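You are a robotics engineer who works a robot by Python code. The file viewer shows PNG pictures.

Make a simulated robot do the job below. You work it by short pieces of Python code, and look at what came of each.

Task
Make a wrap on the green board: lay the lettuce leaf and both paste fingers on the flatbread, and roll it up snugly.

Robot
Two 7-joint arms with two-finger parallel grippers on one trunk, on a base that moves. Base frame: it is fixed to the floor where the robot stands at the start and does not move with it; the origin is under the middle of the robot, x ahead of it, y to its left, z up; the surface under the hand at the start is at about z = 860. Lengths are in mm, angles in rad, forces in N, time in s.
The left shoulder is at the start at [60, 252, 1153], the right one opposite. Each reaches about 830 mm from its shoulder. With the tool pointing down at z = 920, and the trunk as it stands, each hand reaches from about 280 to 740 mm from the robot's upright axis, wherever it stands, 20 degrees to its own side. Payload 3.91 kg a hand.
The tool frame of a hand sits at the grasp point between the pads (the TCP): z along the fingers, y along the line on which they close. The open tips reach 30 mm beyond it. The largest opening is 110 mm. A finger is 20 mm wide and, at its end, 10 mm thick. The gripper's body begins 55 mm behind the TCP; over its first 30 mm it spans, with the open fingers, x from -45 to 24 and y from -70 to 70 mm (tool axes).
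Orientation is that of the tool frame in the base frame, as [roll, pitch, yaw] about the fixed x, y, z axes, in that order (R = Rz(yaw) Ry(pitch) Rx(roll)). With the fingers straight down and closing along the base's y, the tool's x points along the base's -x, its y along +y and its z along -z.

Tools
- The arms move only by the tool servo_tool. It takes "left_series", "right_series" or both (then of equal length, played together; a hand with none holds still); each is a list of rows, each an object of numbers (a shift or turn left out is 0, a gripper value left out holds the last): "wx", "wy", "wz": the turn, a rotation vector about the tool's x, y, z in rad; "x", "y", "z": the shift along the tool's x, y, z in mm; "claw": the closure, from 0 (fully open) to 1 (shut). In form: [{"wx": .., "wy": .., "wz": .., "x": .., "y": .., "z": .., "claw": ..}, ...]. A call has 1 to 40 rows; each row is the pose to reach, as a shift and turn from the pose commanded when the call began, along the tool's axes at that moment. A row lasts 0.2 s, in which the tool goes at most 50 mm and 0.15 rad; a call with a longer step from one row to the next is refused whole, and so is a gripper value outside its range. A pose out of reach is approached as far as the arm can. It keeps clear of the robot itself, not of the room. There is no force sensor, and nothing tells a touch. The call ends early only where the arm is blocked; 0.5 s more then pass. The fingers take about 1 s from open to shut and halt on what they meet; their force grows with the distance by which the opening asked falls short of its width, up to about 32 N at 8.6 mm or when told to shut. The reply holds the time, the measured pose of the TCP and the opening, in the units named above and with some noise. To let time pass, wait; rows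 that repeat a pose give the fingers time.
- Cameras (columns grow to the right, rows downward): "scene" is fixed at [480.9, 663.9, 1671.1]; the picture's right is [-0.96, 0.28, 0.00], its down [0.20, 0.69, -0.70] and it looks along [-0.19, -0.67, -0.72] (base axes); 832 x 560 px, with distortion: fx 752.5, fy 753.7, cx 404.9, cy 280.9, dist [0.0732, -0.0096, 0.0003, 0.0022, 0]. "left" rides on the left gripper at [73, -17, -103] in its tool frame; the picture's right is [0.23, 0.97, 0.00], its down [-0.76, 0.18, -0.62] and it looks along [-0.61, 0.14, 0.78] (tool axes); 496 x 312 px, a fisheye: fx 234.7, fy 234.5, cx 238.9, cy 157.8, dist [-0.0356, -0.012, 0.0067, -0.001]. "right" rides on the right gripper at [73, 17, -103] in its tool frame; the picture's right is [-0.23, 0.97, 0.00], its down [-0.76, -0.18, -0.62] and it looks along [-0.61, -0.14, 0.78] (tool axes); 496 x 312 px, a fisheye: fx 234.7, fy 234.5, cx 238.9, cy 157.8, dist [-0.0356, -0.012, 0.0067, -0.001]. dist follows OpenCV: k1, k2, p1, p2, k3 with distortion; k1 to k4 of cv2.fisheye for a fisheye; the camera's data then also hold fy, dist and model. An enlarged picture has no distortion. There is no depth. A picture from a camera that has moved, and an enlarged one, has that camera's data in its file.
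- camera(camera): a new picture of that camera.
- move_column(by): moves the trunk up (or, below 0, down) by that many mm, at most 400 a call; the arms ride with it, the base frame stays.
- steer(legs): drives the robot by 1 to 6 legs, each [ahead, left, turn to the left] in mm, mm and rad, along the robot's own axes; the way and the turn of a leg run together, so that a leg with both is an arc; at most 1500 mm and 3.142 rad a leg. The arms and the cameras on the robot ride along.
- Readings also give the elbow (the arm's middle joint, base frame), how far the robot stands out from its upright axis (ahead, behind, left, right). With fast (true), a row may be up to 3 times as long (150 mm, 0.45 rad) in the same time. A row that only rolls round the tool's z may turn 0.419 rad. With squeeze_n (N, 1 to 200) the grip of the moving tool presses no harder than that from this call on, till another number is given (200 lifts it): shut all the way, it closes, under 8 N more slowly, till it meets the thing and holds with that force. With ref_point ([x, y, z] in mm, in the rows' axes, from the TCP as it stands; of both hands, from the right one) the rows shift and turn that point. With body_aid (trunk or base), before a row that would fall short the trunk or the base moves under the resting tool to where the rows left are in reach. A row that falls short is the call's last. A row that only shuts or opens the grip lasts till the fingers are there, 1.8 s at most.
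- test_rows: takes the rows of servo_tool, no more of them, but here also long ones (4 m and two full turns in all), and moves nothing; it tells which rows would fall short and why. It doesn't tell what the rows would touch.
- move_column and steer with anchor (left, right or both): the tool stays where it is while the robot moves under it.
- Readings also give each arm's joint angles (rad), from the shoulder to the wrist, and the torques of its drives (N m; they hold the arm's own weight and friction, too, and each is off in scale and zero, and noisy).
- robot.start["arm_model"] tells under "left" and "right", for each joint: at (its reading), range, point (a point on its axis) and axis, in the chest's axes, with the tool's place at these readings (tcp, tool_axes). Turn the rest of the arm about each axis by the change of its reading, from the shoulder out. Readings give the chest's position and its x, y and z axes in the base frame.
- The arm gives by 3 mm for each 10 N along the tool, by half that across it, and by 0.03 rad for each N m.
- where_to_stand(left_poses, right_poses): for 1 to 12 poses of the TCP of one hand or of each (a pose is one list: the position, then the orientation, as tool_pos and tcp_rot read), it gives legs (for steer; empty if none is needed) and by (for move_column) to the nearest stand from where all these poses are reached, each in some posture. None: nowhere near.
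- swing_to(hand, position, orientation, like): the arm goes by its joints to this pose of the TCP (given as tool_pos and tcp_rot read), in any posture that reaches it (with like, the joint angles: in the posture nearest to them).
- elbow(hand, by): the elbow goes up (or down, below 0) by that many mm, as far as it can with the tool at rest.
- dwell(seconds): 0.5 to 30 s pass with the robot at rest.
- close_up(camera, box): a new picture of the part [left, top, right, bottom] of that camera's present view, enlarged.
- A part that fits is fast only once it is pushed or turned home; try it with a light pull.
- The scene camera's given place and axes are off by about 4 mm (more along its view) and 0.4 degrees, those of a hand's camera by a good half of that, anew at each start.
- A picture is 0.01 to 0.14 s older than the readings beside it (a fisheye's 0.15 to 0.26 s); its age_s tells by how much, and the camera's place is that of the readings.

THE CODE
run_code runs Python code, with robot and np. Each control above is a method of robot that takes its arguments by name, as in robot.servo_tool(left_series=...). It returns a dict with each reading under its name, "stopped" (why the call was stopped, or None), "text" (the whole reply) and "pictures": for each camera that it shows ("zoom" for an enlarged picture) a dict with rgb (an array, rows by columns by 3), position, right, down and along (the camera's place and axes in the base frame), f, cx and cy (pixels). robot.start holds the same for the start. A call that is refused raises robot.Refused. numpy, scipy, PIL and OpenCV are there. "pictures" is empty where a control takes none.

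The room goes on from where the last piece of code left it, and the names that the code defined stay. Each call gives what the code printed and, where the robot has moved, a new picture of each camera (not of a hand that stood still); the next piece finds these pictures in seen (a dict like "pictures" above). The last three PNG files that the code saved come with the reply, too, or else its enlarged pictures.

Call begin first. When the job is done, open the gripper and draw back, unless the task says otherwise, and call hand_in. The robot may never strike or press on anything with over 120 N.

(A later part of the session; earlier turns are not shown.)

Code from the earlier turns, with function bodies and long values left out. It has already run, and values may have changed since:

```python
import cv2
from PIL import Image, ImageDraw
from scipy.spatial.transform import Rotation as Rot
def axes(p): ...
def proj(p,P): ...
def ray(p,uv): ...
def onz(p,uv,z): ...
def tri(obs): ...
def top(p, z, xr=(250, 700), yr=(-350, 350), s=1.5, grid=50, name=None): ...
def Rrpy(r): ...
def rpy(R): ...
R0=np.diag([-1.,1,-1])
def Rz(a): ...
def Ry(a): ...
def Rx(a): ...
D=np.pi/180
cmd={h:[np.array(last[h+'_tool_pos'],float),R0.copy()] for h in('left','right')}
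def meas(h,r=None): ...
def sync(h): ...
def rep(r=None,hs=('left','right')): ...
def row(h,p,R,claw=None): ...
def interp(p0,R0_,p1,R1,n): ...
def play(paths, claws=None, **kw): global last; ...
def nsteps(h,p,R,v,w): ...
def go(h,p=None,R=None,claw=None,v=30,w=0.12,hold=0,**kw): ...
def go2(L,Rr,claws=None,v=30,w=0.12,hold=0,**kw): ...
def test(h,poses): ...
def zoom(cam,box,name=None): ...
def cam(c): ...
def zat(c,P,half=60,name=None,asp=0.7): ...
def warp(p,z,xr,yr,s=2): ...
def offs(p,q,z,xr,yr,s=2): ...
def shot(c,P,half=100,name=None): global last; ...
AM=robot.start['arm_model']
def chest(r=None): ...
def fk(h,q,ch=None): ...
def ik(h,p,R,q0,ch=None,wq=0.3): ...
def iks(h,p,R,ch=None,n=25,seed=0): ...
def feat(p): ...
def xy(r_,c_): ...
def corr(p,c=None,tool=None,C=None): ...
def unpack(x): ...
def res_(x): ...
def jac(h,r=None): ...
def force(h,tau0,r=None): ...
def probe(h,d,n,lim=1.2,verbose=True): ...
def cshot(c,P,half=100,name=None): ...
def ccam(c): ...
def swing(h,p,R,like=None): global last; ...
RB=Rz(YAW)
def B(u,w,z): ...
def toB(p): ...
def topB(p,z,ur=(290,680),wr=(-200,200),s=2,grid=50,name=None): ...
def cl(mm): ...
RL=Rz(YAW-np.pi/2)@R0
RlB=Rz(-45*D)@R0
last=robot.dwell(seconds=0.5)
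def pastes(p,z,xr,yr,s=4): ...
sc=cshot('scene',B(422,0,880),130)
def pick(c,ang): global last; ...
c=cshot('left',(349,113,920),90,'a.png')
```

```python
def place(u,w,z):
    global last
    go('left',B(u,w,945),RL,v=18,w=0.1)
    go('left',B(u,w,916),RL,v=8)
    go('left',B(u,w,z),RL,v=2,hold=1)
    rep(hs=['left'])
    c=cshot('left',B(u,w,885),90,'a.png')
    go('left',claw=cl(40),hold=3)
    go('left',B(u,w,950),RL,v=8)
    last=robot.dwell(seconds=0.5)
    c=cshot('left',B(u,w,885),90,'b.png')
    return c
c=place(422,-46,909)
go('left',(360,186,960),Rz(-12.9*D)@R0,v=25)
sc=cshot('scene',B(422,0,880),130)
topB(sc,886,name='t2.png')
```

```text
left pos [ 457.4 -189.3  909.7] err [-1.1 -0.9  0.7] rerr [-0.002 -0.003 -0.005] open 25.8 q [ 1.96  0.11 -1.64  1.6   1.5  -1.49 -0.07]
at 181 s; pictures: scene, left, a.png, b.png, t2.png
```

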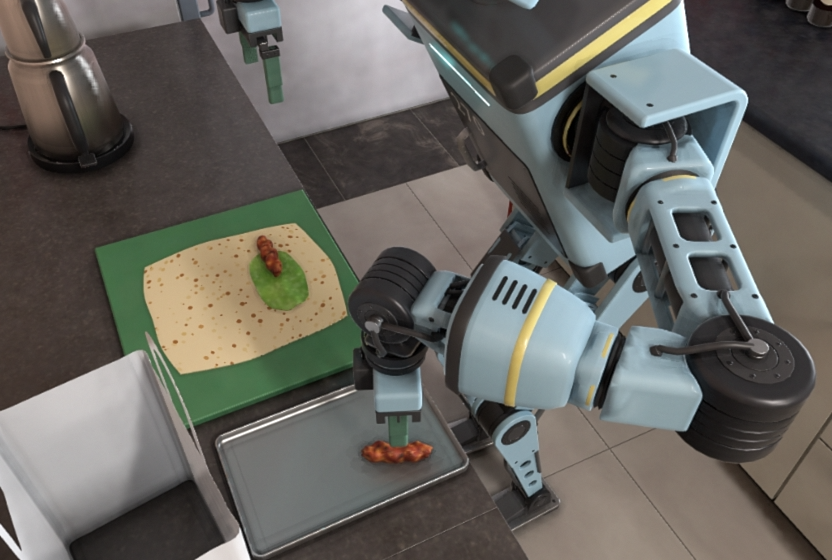

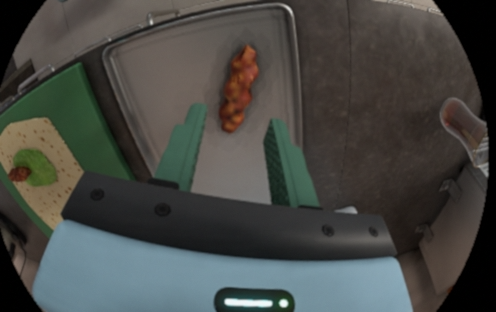

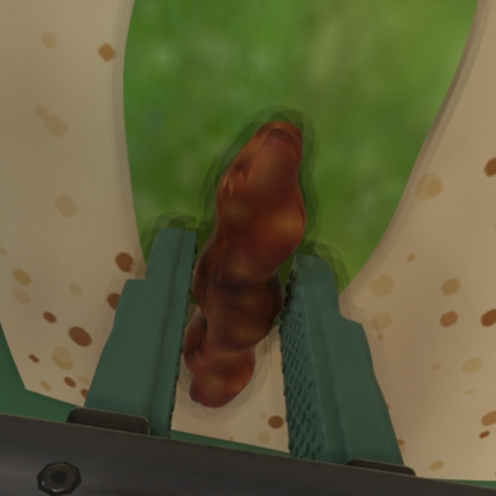

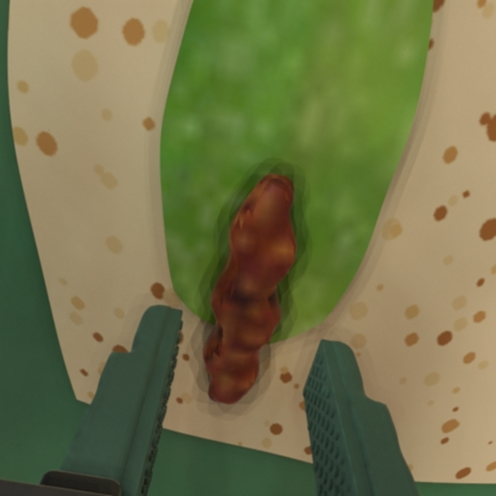

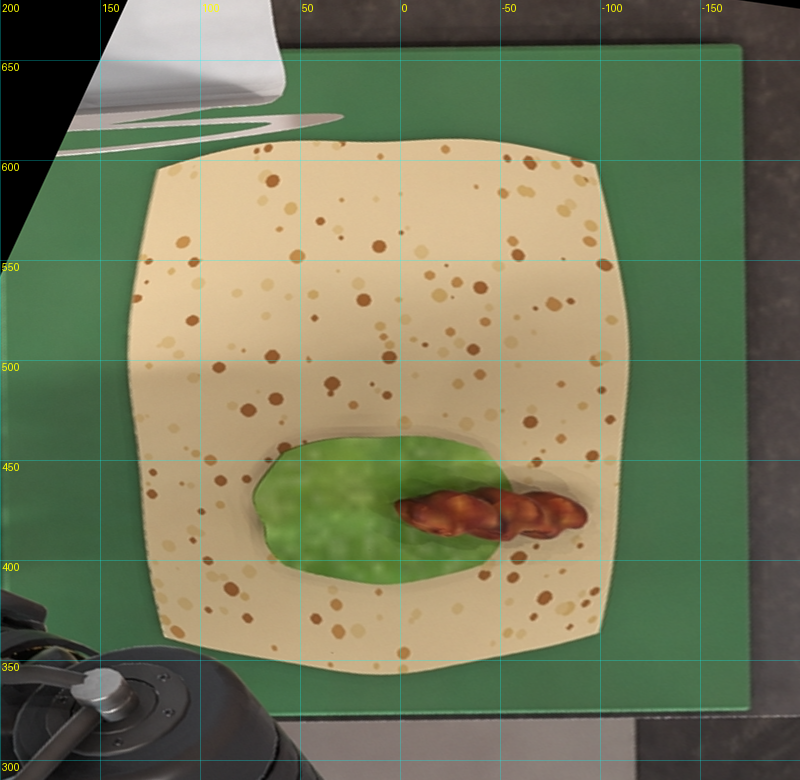

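```python
zA=pick((359.6,186),-12.9)
if last['left_opening']>20:
    c=place(423,46,909)
    go('left',B(330,230,1030),RL,v=25)
    sc=cshot('scene',B(422,0,880),130)
    topB(sc,886,name='t2.png')
```

```text
left pos [360.7 184.9 895.9] err [ 1.1 -1.1 -0.6] rerr [-0.002  0.004 -0.006] open 41.8 q [ 1.91  1.24 -1.66  2.12  1.44 -1.43  0.5 ]
left pos [360.6 184.8 896. ] err [ 1.  -1.2 -0.5] rerr [-0.002  0.004 -0.006] open 25.8 q [ 1.91  1.24 -1.66  2.12  1.44 -1.43  0.5 ]
left pos [359.9 186.1 944.5] err [ 0.3  0.1 -0.5] rerr [-0.002  0.003 -0.006] open 25.8 q [ 1.98  1.26 -1.58  2.14  1.54 -1.54  0.49]
left pos [444.8 -98.6 909.5] err [ 0.2 -1.2  0.5] rerr [ 0.001 -0.     0.004] open 25.8 q [ 1.95  0.38 -1.65  1.82  1.48 -1.49 -0.12]
at 201 s; pictures: scene, left, a.png, b.png, t2.png
```

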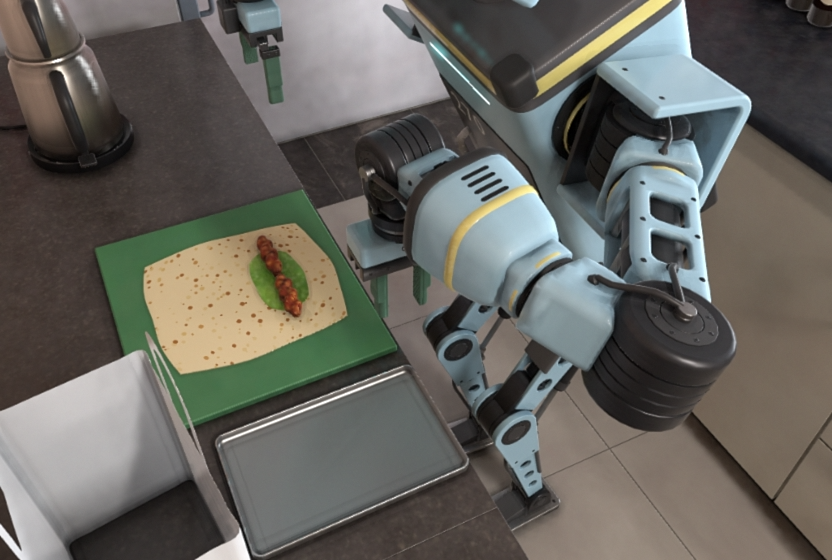

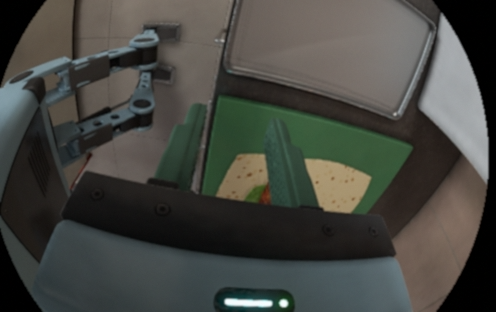

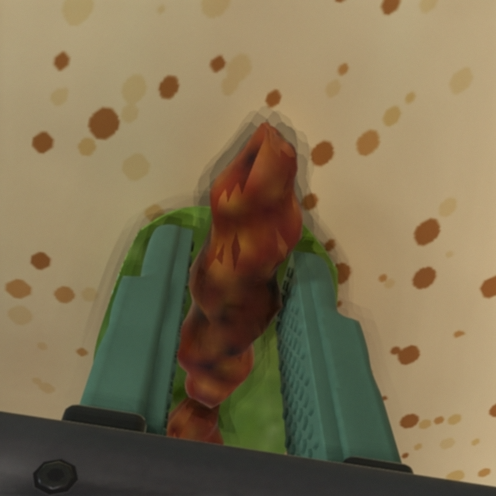

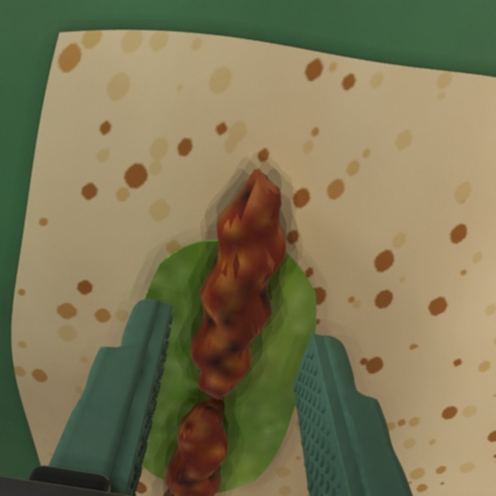

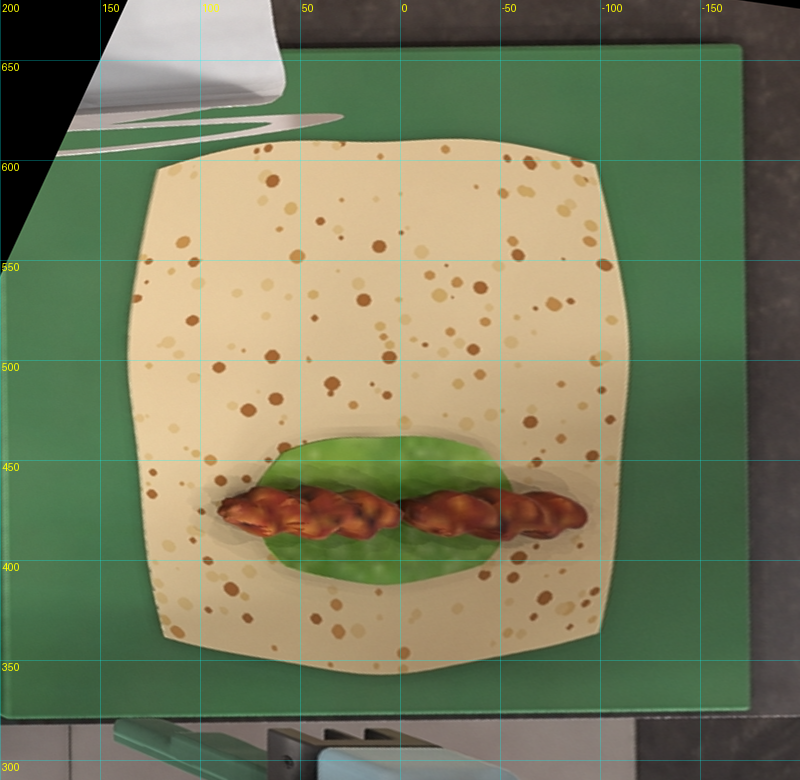

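```python
def RT(h,phi,splay=0):
    # closing in the u-z plane; camera outward; phi>0: fingers point ahead; splay>0: body leans outward
    sg=1 if h=='left' else -1
    return RB@Ry(-phi*D)@Rx(-sg*splay*D)@Rz(-sg*np.pi/2)@R0
def PT(h,u,w,z,phi,splay=0):
    R=RT(h,phi,splay); return B(u,w,z)-30*R[:,2],R
print((RB.T@RT('left',45,10)).round(2));print((RB.T@RT('right',45,10)).round(2))
seq=[(316,876,55),(316,876,40),(330,915,20),(350,930,0),(380,910,-30),(395,890,-45),(395,890,-60),(373,885,30),(373,885,-30),(470,885,-30),(560,885,30),(560,885,-30)]
def evalseq(h,back,dz,seq,q0,w=60,splay=8):
    cp,cR=chest(); ch=(cp+RB@np.array([-back,0,dz]),cR); q=np.array(q0);sg=1 if h=='left' else -1
    rg=np.array(AM[h]['range'])
    for u,z,phi in seq:
        p,R=PT(h,u,sg*w,z,phi,splay)
        q,e=ik(h,p,R,0.7*q+0.3*np.array(q0),ch,wq=0.5)
        pts=fk(h,q,ch)[2]
        print((u,z,phi),round(e,1),q.round(2),'elb',toB(pts[3]).round(0),'wr',toB(pts[5]).round(0))
print(toB(chest()[0]))
qL=[1.95,0.5,-1.65,1.82,1.48,-1.49,-0.12]
for back in(0,80):
    print(back);evalseq('left',back,0,seq,qL)
evalseq('right',80,0,seq,qL)
```

```text
[[ 0.12  0.71  0.7 ]
 [ 0.98  0.   -0.17]
 [-0.12  0.71 -0.7 ]]
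[[ 0.12 -0.71  0.7 ]
 [-0.98  0.    0.17]
 [-0.12 -0.71 -0.7 ]]
[ 1.76561446e+01 -5.73718237e-01  1.15780000e+03]
0
(316, 876, 55) 27.2 [ 2.08 -0.07 -2.34  2.46  0.44 -1.91  1.1 ] elb [ 367.  206. 1148.] wr [145.  67. 984.]
(316, 876, 40) 30.1 [ 1.81  0.31 -1.91  2.46  0.51 -1.8   0.55] elb [ 352.  326. 1072.] wr [ 193.   64. 1033.]
(330, 915, 20) 0.0 [ 1.91  0.51 -1.59  2.45  1.08 -1.59  0.34] elb [ 339.  388. 1115.] wr [ 255.   91. 1120.]
(350, 930, 0) 0.0 [ 1.91  0.54 -1.46  2.17  1.52 -1.53  0.05] elb [ 335.  398. 1121.] wr [ 350.   91. 1148.]
(380, 910, -30) 0.0 [ 1.8   0.43 -1.42  1.63  1.91 -1.69 -0.3 ] elb [ 344.  363. 1084.] wr [ 489.   91. 1099.]
(395, 890, -45) 0.0 [ 1.73  0.31 -1.44  1.29  2.04 -1.84 -0.46] elb [ 350.  326. 1062.] wr [ 549.   91. 1044.]
(395, 890, -60) 0.0 [ 1.76  0.2  -1.6   1.    2.29 -1.96 -0.58] elb [ 357.  290. 1065.] wr [584.  91. 999.]
(373, 885, 30) 0.0 [ 1.72  0.53 -1.59  2.4   0.73 -1.64  0.21] elb [ 325.  393. 1059.] wr [ 264.   91. 1074.]
(373, 885, -30) 0.0 [ 1.64  0.41 -1.29  1.64  1.78 -1.76 -0.28] elb [ 333.  359. 1040.] wr [ 482.   91. 1074.]
(470, 885, -30) 0.0 [ 1.76  0.25 -1.35  1.14  1.79 -1.82 -0.6 ] elb [ 357.  305. 1072.] wr [ 579.   91. 1074.]
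(560, 885, 30) 0.0 [ 1.77  0.48 -1.49  1.77  0.88 -1.31 -0.26] elb [ 337.  377. 1076.] wr [ 451.   91. 1074.]
(560, 885, -30) 12.5 [ 1.88 -0.16 -1.35  0.19  1.63 -1.9  -1.15] elb [ 358.  170. 1111.] wr [ 655.   95. 1077.]
80
(316, 876, 55) 0.0 [ 1.77  0.44 -1.97  2.42  0.13 -1.74  0.4 ] elb [ 256.  369. 1062.] wr [ 138.   91. 1001.]
(316, 876, 40) 0.0 [ 1.81  0.51 -1.8   2.39  0.51 -1.59  0.32] elb [ 253.  387. 1080.] wr [ 176.   91. 1043.]
(330, 915, 20) 0.0 [ 1.91  0.55 -1.56  2.21  1.11 -1.48  0.08] elb [ 254.  399. 1118.] wr [ 256.   91. 1120.]
(350, 930, 0) 0.0 [ 1.92  0.5  -1.46  1.88  1.54 -1.52 -0.2 ] elb [ 261.  385. 1124.] wr [ 350.   91. 1148.]
(380, 910, -30) 0.0 [ 1.83  0.29 -1.41  1.22  1.88 -1.79 -0.55] elb [ 279.  317. 1093.] wr [ 489.   91. 1099.]
(395, 890, -45) 0.0 [ 1.85  0.07 -1.59  0.68  2.09 -1.96 -0.82] elb [ 285.  243. 1093.] wr [ 549.   91. 1044.]
(395, 890, -60) 31.9 [ 1.97 -0.04 -2.3   0.57  2.81 -1.96 -0.98] elb [ 286.  216. 1115.] wr [ 553.  100. 1009.]
(373, 885, 30) 0.0 [ 1.95  0.53 -1.76  2.16  0.86 -1.34  0.14] elb [ 257.  395. 1125.] wr [ 264.   91. 1074.]
(373, 885, -30) 0.0 [ 1.77  0.29 -1.39  1.24  1.83 -1.78 -0.55] elb [ 274.  319. 1074.] wr [ 482.   91. 1074.]
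(470, 885, -30) 4.3 [ 1.89 -0.16 -1.52  0.19  1.8  -1.89 -1.15] elb [ 277.  169. 1110.] wr [ 574.   92. 1075.]
(560, 885, 30) 0.0 [ 1.83  0.36 -1.51  1.41  1.   -1.16 -0.47] elb [ 272.  342. 1091.] wr [ 451.   91. 1074.]
(560, 885, -30) 78.7 [ 1.94 -0.13 -1.71  0.19  1.97 -1.78 -1.18] elb [ 281.  179. 1118.] wr [ 581.  112. 1090.]
(316, 876, 55) 0.0 [ 1.77  0.44 -1.97  2.41  0.13 -1.74  0.41] elb [ 256. -369. 1062.] wr [ 138.  -91. 1001.]
(316, 876, 40) 0.0 [ 1.81  0.5  -1.8   2.38  0.51 -1.59  0.32] elb [ 253. -387. 1080.] wr [ 176.  -91. 1043.]
(330, 915, 20) 0.0 [ 1.91  0.54 -1.56  2.21  1.11 -1.48  0.08] elb [ 254. -399. 1118.] wr [ 255.  -91. 1120.]
(350, 930, 0) 0.0 [ 1.92  0.5  -1.46  1.88  1.54 -1.52 -0.19] elb [ 261. -385. 1124.] wr [ 350.  -91. 1148.]
(380, 910, -30) 0.0 [ 1.83  0.28 -1.41  1.22  1.88 -1.79 -0.55] elb [ 279. -317. 1093.] wr [ 489.  -91. 1099.]
(395, 890, -45) 0.0 [ 1.85  0.06 -1.6   0.67  2.09 -1.96 -0.82] elb [ 285. -242. 1093.] wr [ 549.  -91. 1044.]
(395, 890, -60) 32.4 [ 1.97 -0.04 -2.3   0.57  2.81 -1.96 -0.98] elb [ 286. -216. 1114.] wr [ 552. -100. 1010.]
(373, 885, 30) 0.0 [ 1.95  0.53 -1.76  2.16  0.86 -1.34  0.14] elb [ 257. -395. 1124.] wr [ 264.  -91. 1074.]
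(373, 885, -30) 0.0 [ 1.77  0.29 -1.39  1.24  1.82 -1.78 -0.55] elb [ 274. -319. 1074.] wr [ 482.  -91. 1074.]
(470, 885, -30) 5.0 [ 1.89 -0.16 -1.49  0.19  1.77 -1.89 -1.14] elb [ 277. -169. 1111.] wr [ 573.  -92. 1075.]
(560, 885, 30) 0.0 [ 1.82  0.36 -1.5   1.41  0.99 -1.17 -0.47] elb [ 272. -341. 1088.] wr [ 451.  -91. 1074.]
(560, 885, -30) 79.4 [ 1.93 -0.13 -1.7   0.19  1.96 -1.78 -1.18] elb [ 280. -180. 1118.] wr [ 580. -113. 1090.]
at 201 s; pictures: none, as the robot has not moved
```

```python
RF=RB@R0
swing('right',B(380,-60,1040),RF,last['right_joint angles'])
go('right',B(381,0,960),RF,claw=0,squeeze_n=200)
go('right',B(381,0,915),v=12)
go('right',B(381,0,908),v=4,hold=1)
rep(hs=['right'])
c=cshot('right',B(370,0,875),130,'a.png')
probe('right',(0,0,-0.8),7,lim=2.0)
```

```text
right pos [ 419.1 -209.4 1039.9] err [-0.2 -0.4 -0.1] rerr [-0.003 -0.002 -0.003] open 110.2 q [ 2.35  0.42 -1.68  1.97 -1.28  1.48 -1.62]
right pos [ 411.9 -148.2  906.6] err [ 1.3  1.4 -1.4] rerr [-0.002 -0.001 -0.003] open 110.2 q [ 2.14  0.21 -1.84  1.85 -1.53  1.31 -1.52]
[ 410.6 -149.6  907.2] [ 412.  -147.4  907. ] -1.2 [-0.3 -1.2  1.6]
[ 410.6 -149.6  906.4] [ 412.  -147.3  907. ] -2.0 [-0.4 -0.6  0.6]
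[ 410.6 -149.6  905.6] [ 410.7 -148.4  905.5] -1.3 [ 0.2 -0.6  1.3]
[ 410.6 -149.6  904.8] [ 411.4 -149.2  904.3] -0.9 [ 0.2 -0.6  1.7]
[ 410.6 -149.6  904. ] [ 410.7 -148.7  903.2] -0.6 [0.2 0.6 1.8]
[ 410.6 -149.6  903.2] [ 410.7 -148.8  903.2] -1.4 [0.7 1.7 0.7]
[ 410.6 -149.6  902.4] [ 410.7 -148.8  903.2] -2.2 [-0.1 -0.8  4.7]
at 209 s; pictures: scene, right, a.png
```

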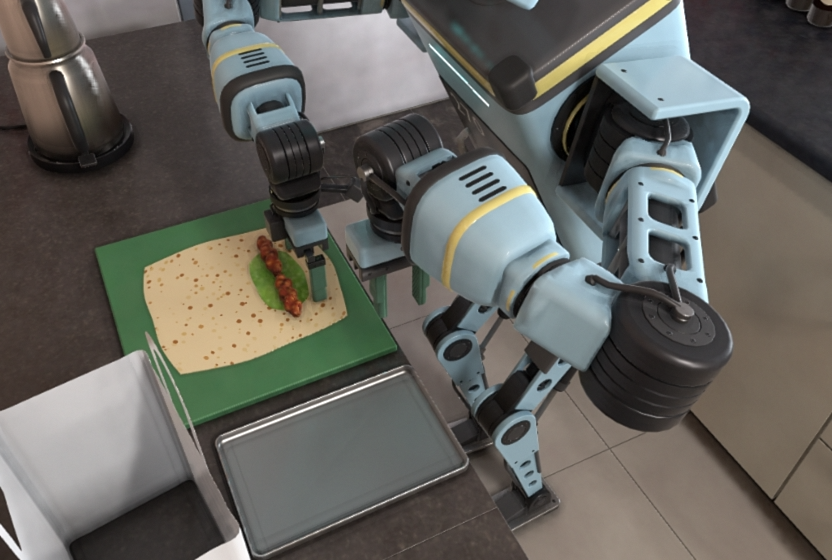

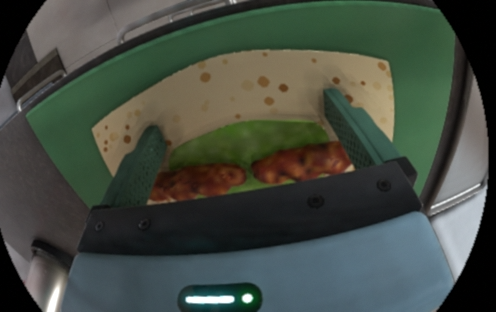

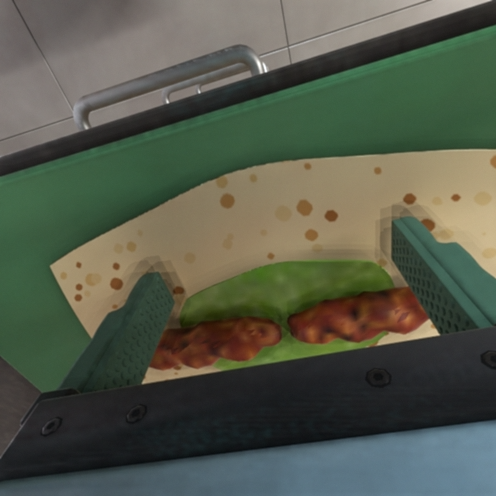

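```python
go('left',B(340,330,1060),RL,v=25)
go('right',B(381,0,901.8),v=1)
go('right',B(366,0,901.8),v=2.5,hold=1)
rep(hs=['right'])
sc=cshot('scene',B(450,0,880),150)
topB(sc,873.5,ur=(270,680),name='t2.png')
```

```text
right pos [ 396.7 -150.2  904.4] err [0.9 1.8 2.6] rerr [ 0.002 -0.004 -0.005] open 110.2 q [ 2.13  0.22 -1.85  1.91 -1.55  1.3  -1.46]
at 212 s; pictures: scene, right, left, t2.png
```

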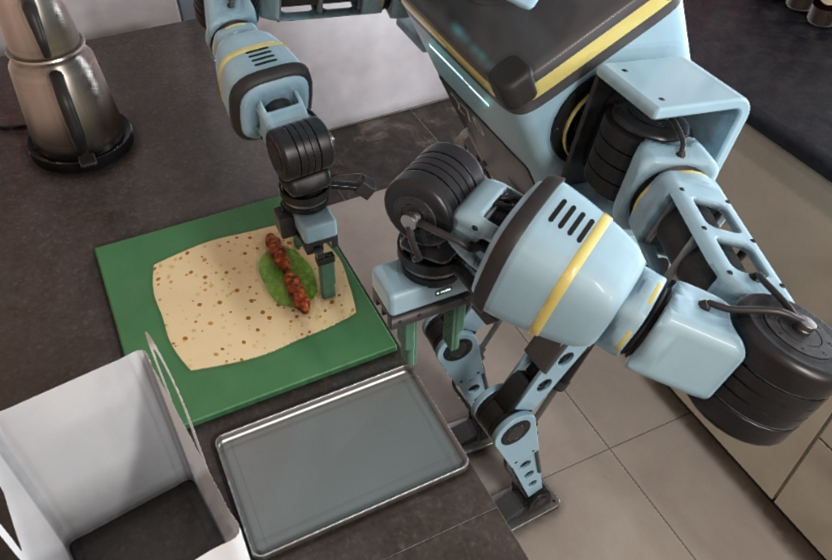

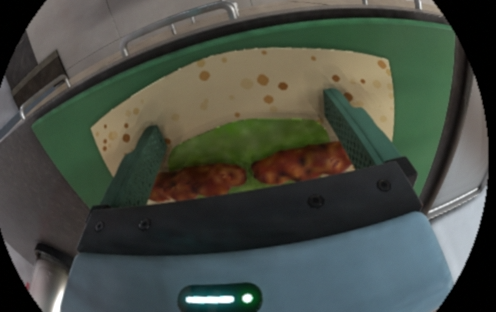

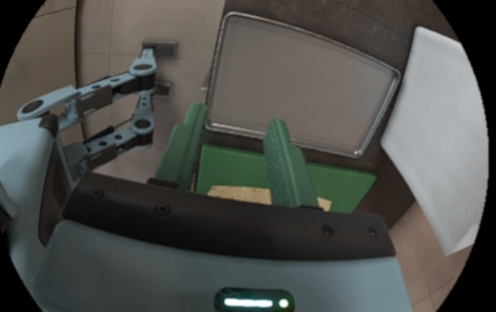

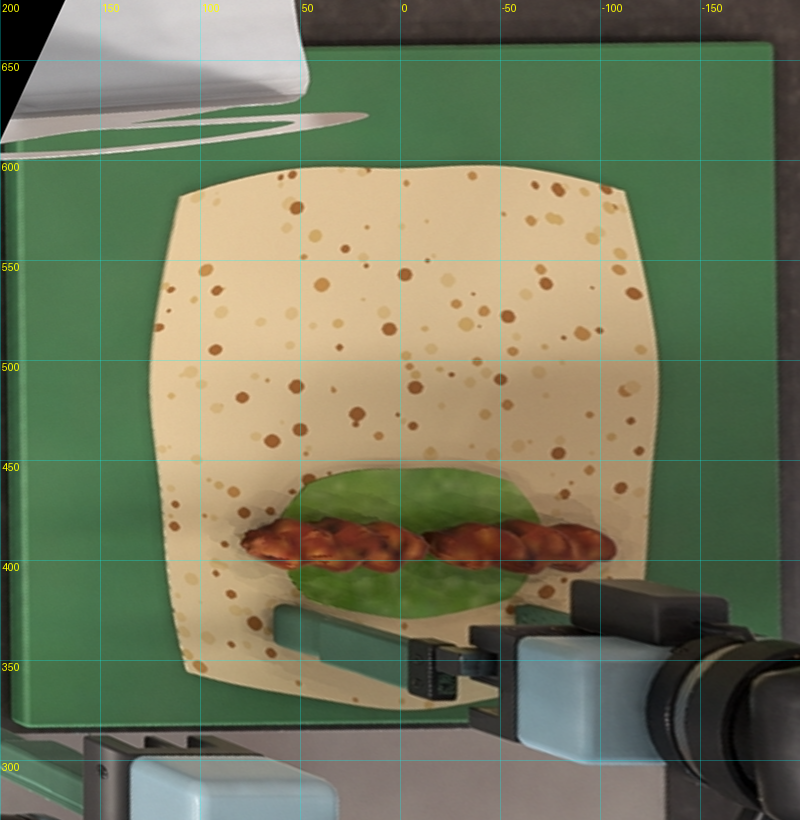

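```python
go('right',B(330,0,902.4),v=3,hold=1)
rep(hs=['right'])
go('right',B(330,0,960),v=8)
last=robot.dwell(seconds=0.7)
c=cshot('right',B(310,0,873),130,'a.png')
go('right',B(380,-200,1060),v=25)
sc=cshot('scene',B(420,0,880),150)
topB(sc,873.5,ur=(270,680),name='t2.png')
sz=cshot('scene',B(320,20,873),70,'b.png')
```

```text
right pos [ 361.4 -156.7  903.8] err [1.2 1.2 1.4] rerr [ 0.002 -0.004 -0.005] open 110.2 q [ 2.14  0.2  -1.86  2.01 -1.58  1.28 -1.35]
at 221 s; pictures: scene, right, a.png, t2.png, b.png
```

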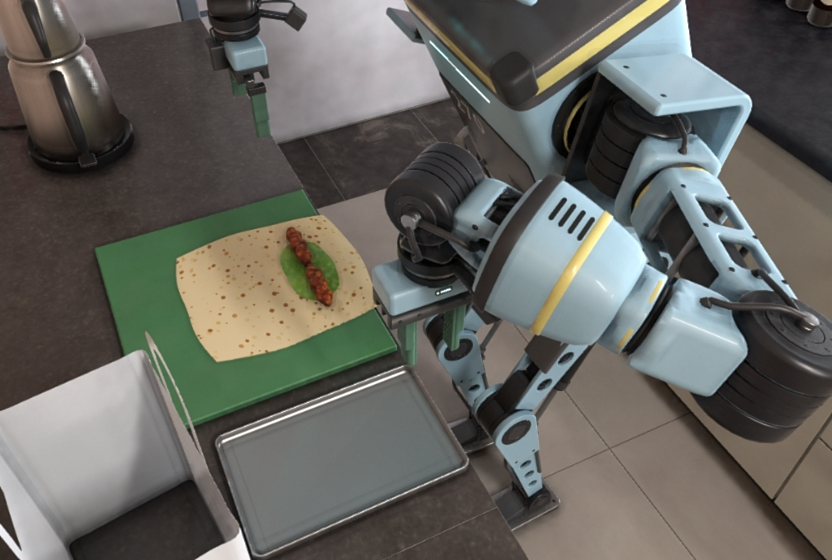

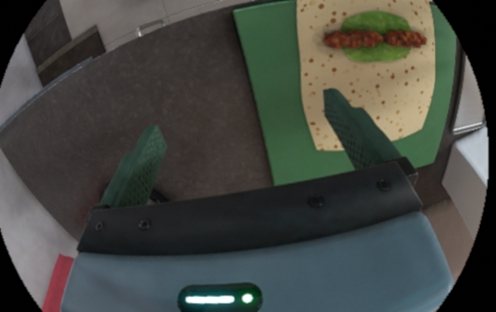

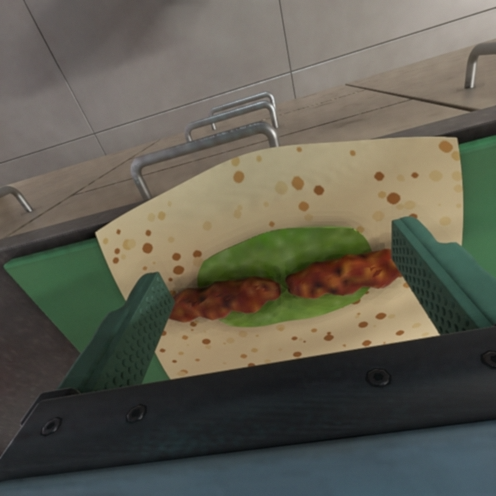

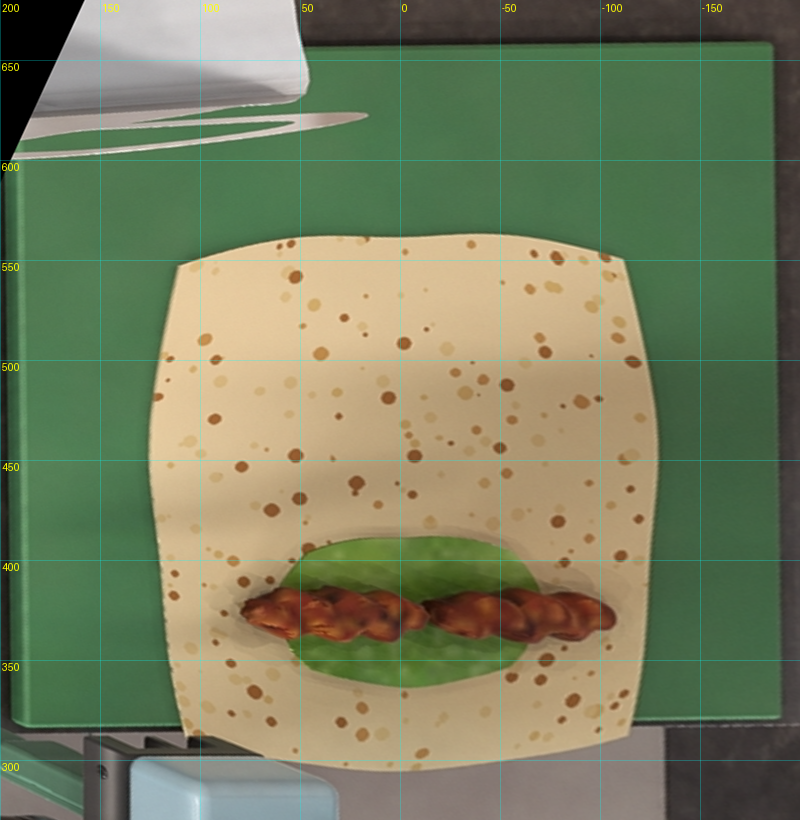

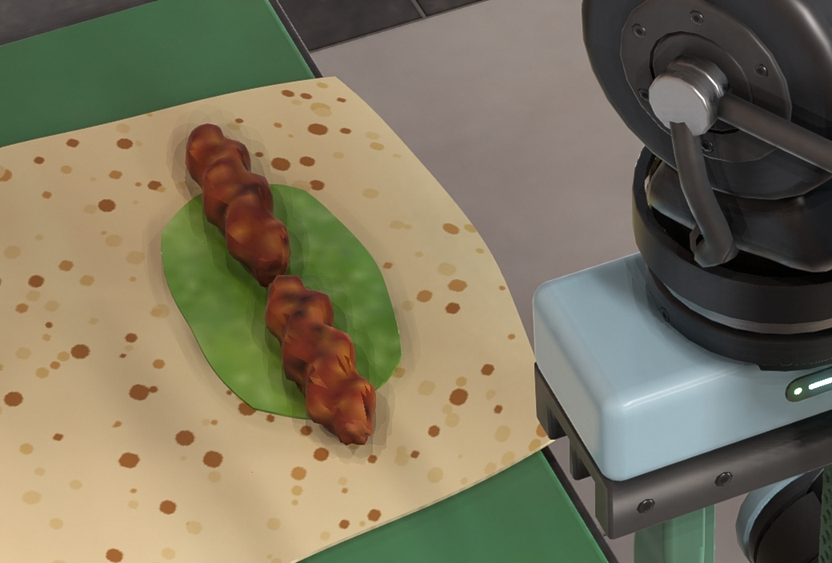

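```python
last=robot.steer(legs=[[-50,0,0]])
print(last['robot x, y, heading'],toB(list(last['robot x, y, heading'][:2])+[0]))
sync('left');sync('right')
RR=RT('right',0)
pR=B(330,-200,1070)
q1,e=ik('right',pR,RR,np.array([2.2,0.8,-1.6,2.1,1.7,-1.5,0.0]));print(q1.round(2),e)
q0=np.array(last['right_joint angles'])
for t in np.linspace(0,1,7):
    p,R,pts=fk('right',q0+(q1-q0)*t);print(toB(p).round(0),toB(pts[3]).round(0),toB(pts[5]).round(0),R[:,2].round(2))
try:
    swing('right',pR,RR,q1)
except robot.Refused as e: print(e)
swing('left',B(330,200,1070),RT('left',0),last['left_joint angles'])
```

```text
[-41.8, -224.2, 0.156] [-77.48214564  -0.4980119    0.        ]
[ 2.29  0.85 -1.53  2.12  1.86 -1.68 -0.28] 0.0001630979023759676
[ 331. -199. 1060.] [ 211. -483. 1241.] [ 332. -199. 1250.] [-0. -0. -1.]
[ 283.  -78. 1113.] [ 213. -483. 1237.] [ 331. -199. 1252.] [-0.35  0.58 -0.73]
[ 306.  -14. 1215.] [ 214. -483. 1233.] [ 331. -198. 1253.] [-0.28  0.94 -0.2 ]
[ 395.  -20. 1266.] [ 215. -484. 1229.] [ 331. -199. 1255.] [0.18 0.98 0.06]
[ 465.  -71. 1215.] [ 216. -484. 1226.] [ 330. -199. 1257.] [ 0.59  0.78 -0.22]
[ 439. -134. 1117.] [ 217. -484. 1222.] [ 330. -199. 1258.] [ 0.51  0.43 -0.74]
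[ 330. -200. 1070.] [ 218. -484. 1218.] [ 330. -200. 1260.] [-0. -0. -1.]
right pos [ 392.8 -356.2 1069.7] err [ 0.2 -1.  -0.3] rerr [0.003 0.003 0.   ] open 110.2 q [ 2.36  0.85 -1.63  2.12  1.88 -1.63 -0.3 ]
left pos [ 327.7   39.3 1070.3] err [-0.2 -0.2  0.3] rerr [-0.001 -0.002  0.002] open 39.9 q [ 2.36  0.86 -1.61  2.12  1.88 -1.64 -0.3 ]
at 232 s; pictures: scene, right, left
```

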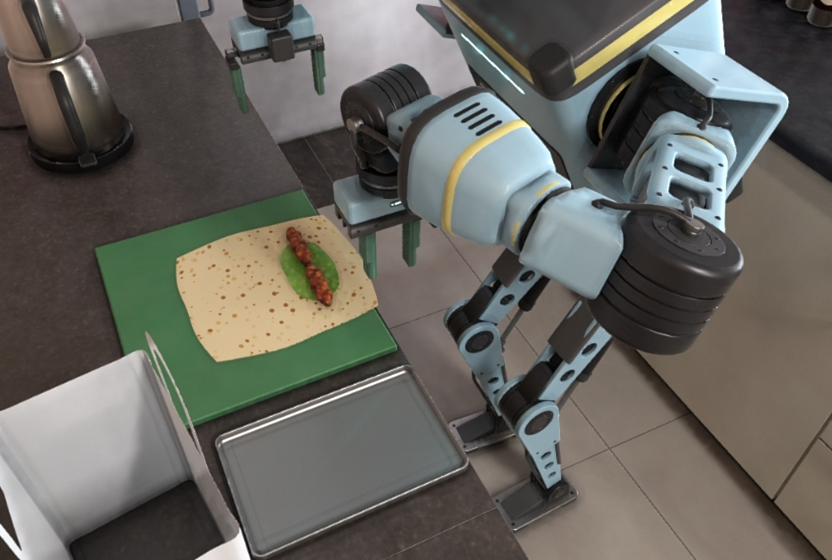

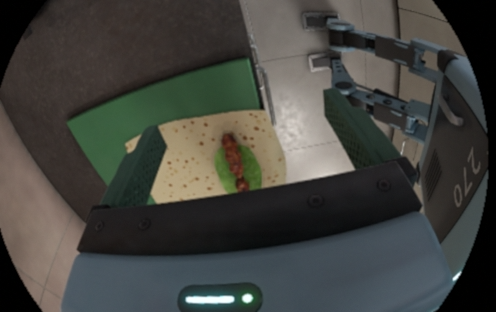

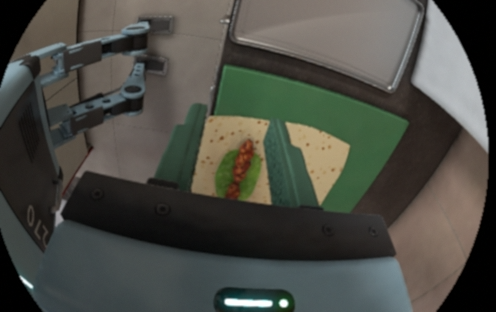

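```python
WG=52;SP=9
def both(u,z,phi,w=None,sp=None):
    w=WG if w is None else w; sp=SP if sp is None else sp
    return PT('left',u,w,z,phi,sp),PT('right',u,-w,z,phi,sp)
def test2(seq):
    P=[both(*s) for s in seq]
    return robot.test_rows(left_series=[row('left',*p[0]) for p in P],right_series=[row('right',*p[1]) for p in P])['text']
print(test2([(300,990,20,110),(290,920,45),(296,876,45),(316,876,45),(331,911,40),(361,924,0),(383,915,-35),(390,901,-45)]))
go2(*both(300,990,20,110),claws={'left':cl(32),'right':cl(32)},squeeze_n=200)
go2(*both(292,915,45),v=15,w=0.08,hold=1)
rep()
a=cshot('left',B(310,52,873),100,'a.png');b=cshot('right',B(310,-52,873),100,'b.png')
```

```text
left hand would fall short: row 2, 3, 4 (row 2: joint 4 at its end (1 is at the shoulder); short by 83.0 mm and 0.384 rad; another posture of the arm reaches the last pose; with body_aid the robot looks for a place from which the rows are in reach)
right hand would fall short: row 2, 3, 4 (row 2: joint 4 at its end (1 is at the shoulder); short by 82.0 mm and 0.367 rad; another posture of the arm reaches the last pose; with body_aid the robot looks for a place from which the rows are in reach)
left pos [ 303.5  -62.  1003.6] err [10.6 49.4 67.6] rerr [-0.055  0.365 -0.001] open 32.0 q [ 2.28  0.69 -1.69  2.51  1.28 -1.39  0.26]
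right pos [ 334.2 -266.6 1004.1] err [ 23.  -43.3  68.1] rerr [-0.058  0.354  0.003] open 31.8 q [ 2.28  0.66 -1.7   2.51  1.26 -1.39  0.29]
at 234 s; pictures: scene, right, left, a.png, b.png
```

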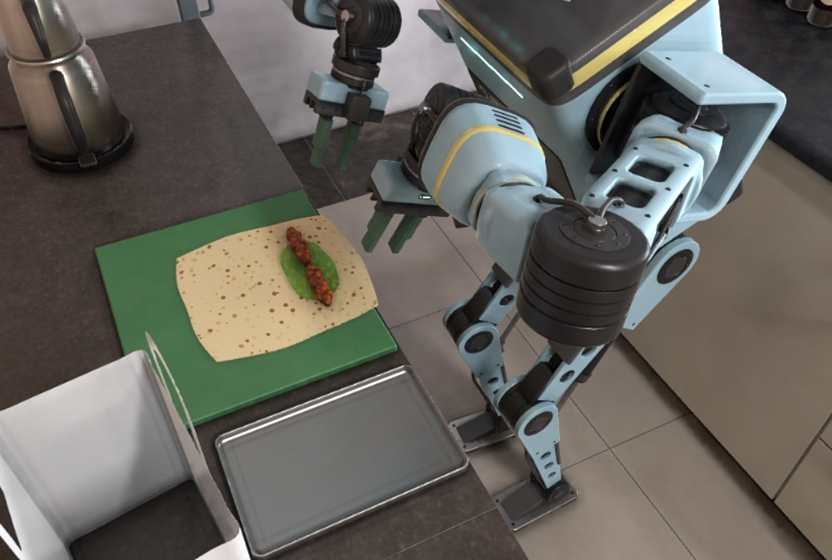

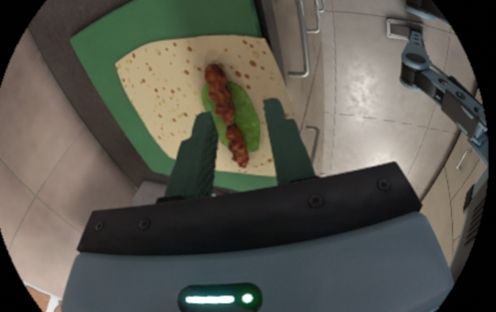

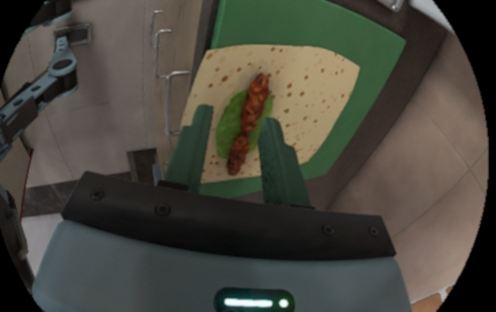

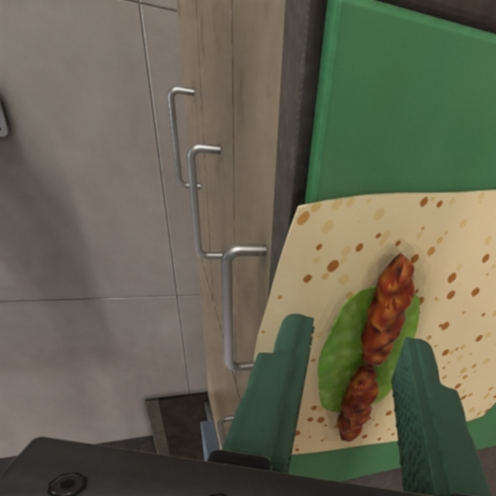

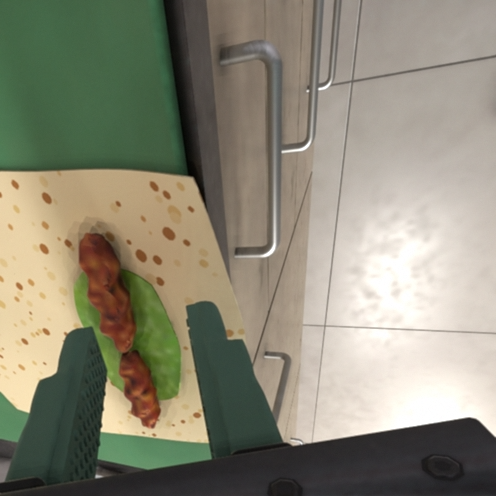

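```python
print(last['text'][:600])
_play=play
def play(paths,claws=None,**kw):
    r=_play(paths,claws,**kw)
    for h in paths:
        p,R=meas(h)
        if np.linalg.norm(p-cmd[h][0])>9 or Rot.from_matrix(R@cmd[h][1].T).magnitude()>0.08 or 'short' in r['text']:
            print('SHORT?',h,(p-cmd[h][0]).round(1),[l for l in r['text'].split('\n') if 'short' in l]); sync(h); raise RuntimeError('short')
    return r
last=robot.steer(legs=[[-40,0,0]])
print(last['robot x, y, heading'],toB(list(last['robot x, y, heading'][:2])+[0]))
sync('left');sync('right')
L,Rr=both(290,990,20,110)
swing('left',*L,last['left_joint angles']);swing('right',*Rr,last['right_joint angles'])
print(test2([(290,920,40),(296,876,45),(316,876,45),(331,911,40),(361,924,0),(383,915,-35),(390,901,-45)]))
```

```text
time_s: 233.8
left_tool_pos: [303.5, -62.0, 1003.6]
left_tcp_rot: [2.721, 0.139, 1.667]
left_opening: 32.0
left_joint angles: [2.279, 0.688, -1.693, 2.51, 1.276, -1.393, 0.265]
left_joint torques: [14.66, -0.15, 4.56, -1.54, -0.27, 0.01, -0.05]
left_elbow: [215.9, 259.6, 1213.2]
left hand out of reach, approached as far as the arm can: row 2 (row 2: joint 4 at its end (1 is at the shoulder); short by 13.0 mm and 0.052 rad)
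right_tool_pos: [334.2, -266.6, 1004.1]
right_tcp_rot: [-2.71, 0.143, -1.34]
right_opening: 31.8
right_joint angles: [2.283, 0.663, -1.698, 2.512, 1.262, -1.389, 0.293]
righ
[-79.0, -231.8, 0.163] [-115.42136733   -1.9864532     0.        ]
left pos [ 292.1  -52.3 1018.2] err [-0.1  0.5  0.4] rerr [-0.001 -0.004 -0.003] open 32.0 q [ 2.26  0.74 -1.64  2.39  1.4  -1.38  0.08]
right pos [ 329.2 -278.5 1017.5] err [-0.1  0.6 -0.3] rerr [0.003 0.002 0.004] open 31.8 q [ 2.26  0.73 -1.64  2.38  1.4  -1.37  0.08]
every row is in reach
at 237 s; pictures: scene, right, left
```

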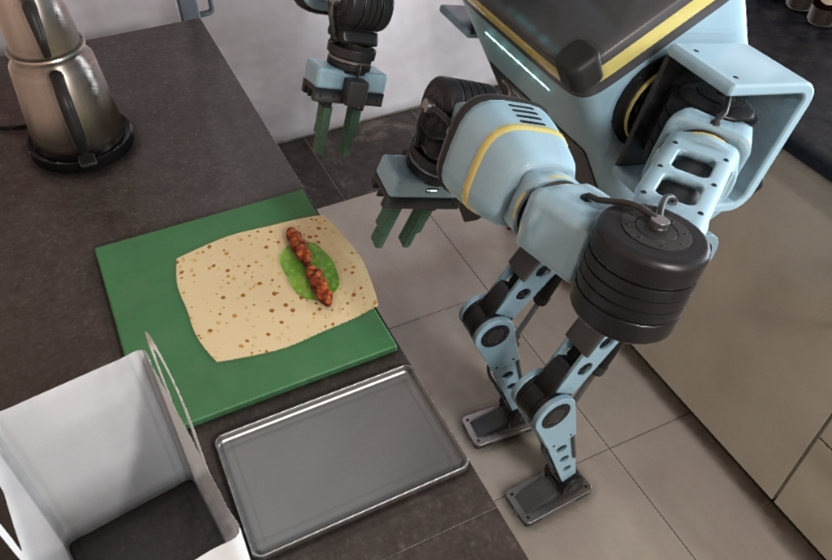

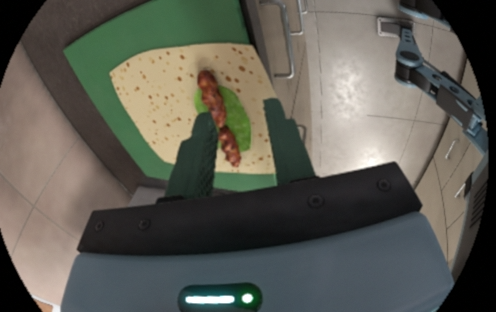

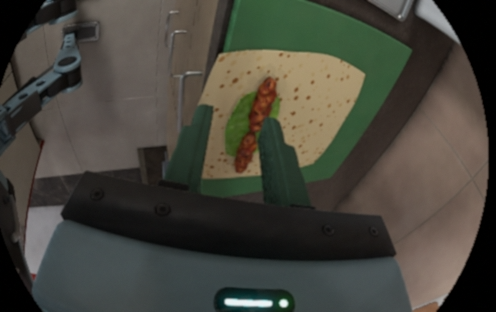

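```python
go2(*both(292,915,42),v=15,w=0.08)
go2(*both(298,877,45),v=7,w=0.08,hold=1)
last=robot.dwell(seconds=0.5)
rep()
def look(u,z,half=80,w=None):
    w=WG if w is None else w
    a=cshot('left',B(u,w,z),half);b=cshot('right',B(u,-w,z),half)
    Image.fromarray(np.hstack([a['rgb'],b['rgb']])).save('h.png'); return a,b
a,b=look(310,873)
I=[np.array(topB(p,872,ur=(280,360),wr=(-130,130),s=4,grid=20)) for p in(a,b)]
Image.fromarray(np.vstack(I)).save('t1.png')
```

```text
left pos [ 298.1 -109.8  897.5] err [-0.7  0.7 -0.5] rerr [-0.003 -0.003  0.001] open 32.0 q [ 1.98  0.41 -2.    2.43  0.43 -1.59  0.53]
right pos [ 317.8 -222.9  898.3] err [ 0.6 -0.5  0.3] rerr [0.002 0.004 0.002] open 31.8 q [ 1.99  0.39 -2.    2.42  0.45 -1.58  0.55]
at 241 s; pictures: scene, right, left, h.png, t1.png
```

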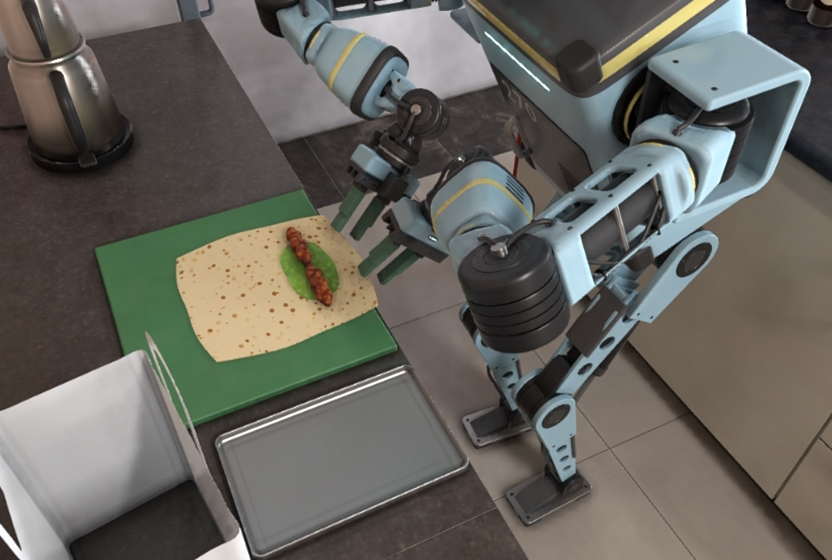

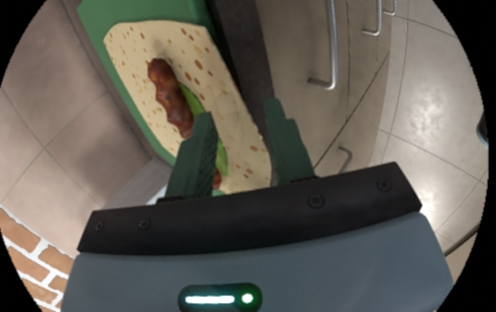

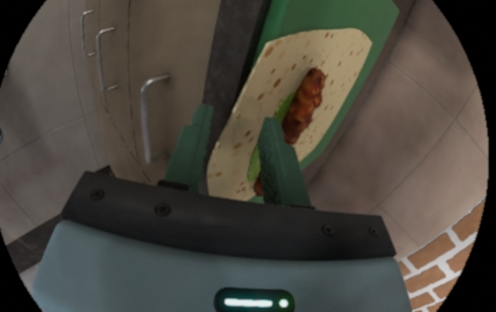

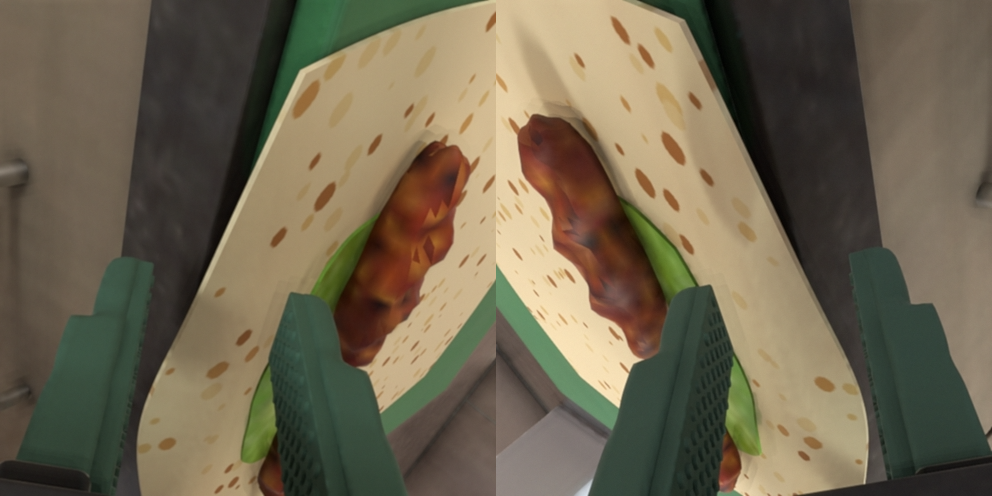

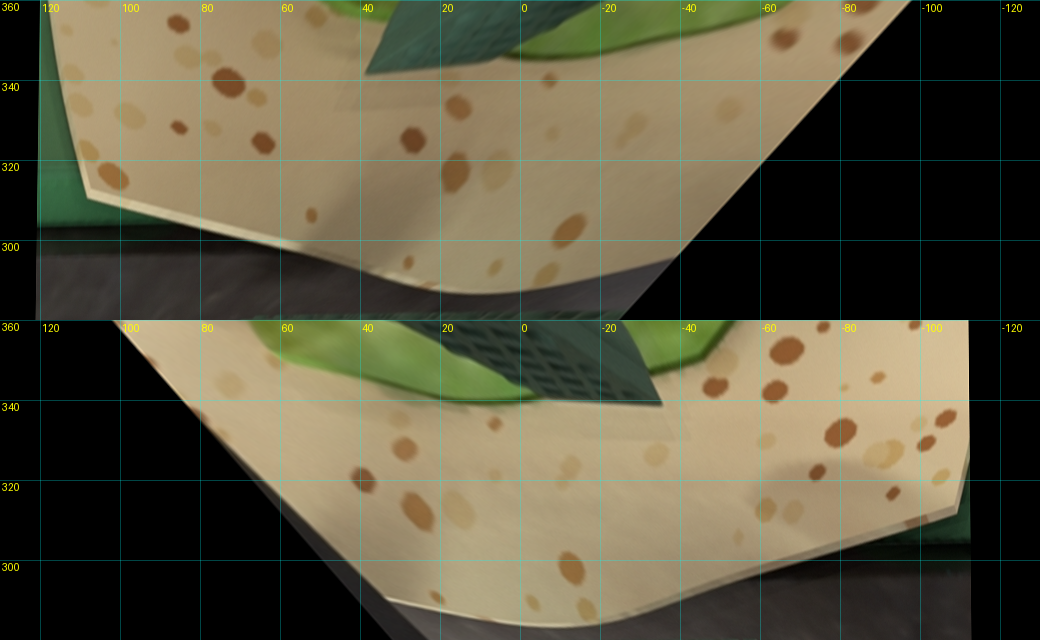

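```python
CL=lambda o:{'left':cl(o),'right':cl(o)}
go2(*both(298,877,45),claws=CL(40),hold=1)
go2(*both(316.5,876.5,45),v=4,hold=1)
rep()
a,b=look(310,873);Image.open('h.png').save('a.png')
go2(*both(316.5,876.5,45),claws=CL(12),squeeze_n=8,hold=1)
rep()
a,b=look(310,873)
```

```text
left pos [ 317.5 -106.4  898.6] err [0.4 1.1 1.1] rerr [-0.003 -0.003  0.001] open 40.0 q [ 1.99  0.44 -1.99  2.38  0.44 -1.53  0.49]
right pos [ 335.3 -218.5  898.1] err [-0.1  0.9  0.6] rerr [0.002 0.004 0.002] open 39.8 q [ 2.    0.42 -2.    2.37  0.46 -1.52  0.51]
left pos [ 317.4 -105.9  898.6] err [0.3 1.6 1.1] rerr [-0.003 -0.003  0.001] open 13.3 q [ 1.99  0.44 -1.99  2.38  0.44 -1.53  0.49]
right pos [ 334.8 -218.5  898. ] err [-0.6  0.9  0.5] rerr [0.002 0.004 0.002] open 11.8 q [ 2.    0.42 -2.    2.37  0.46 -1.52  0.51]
at 247 s; pictures: scene, right, left, a.png, h.png
```

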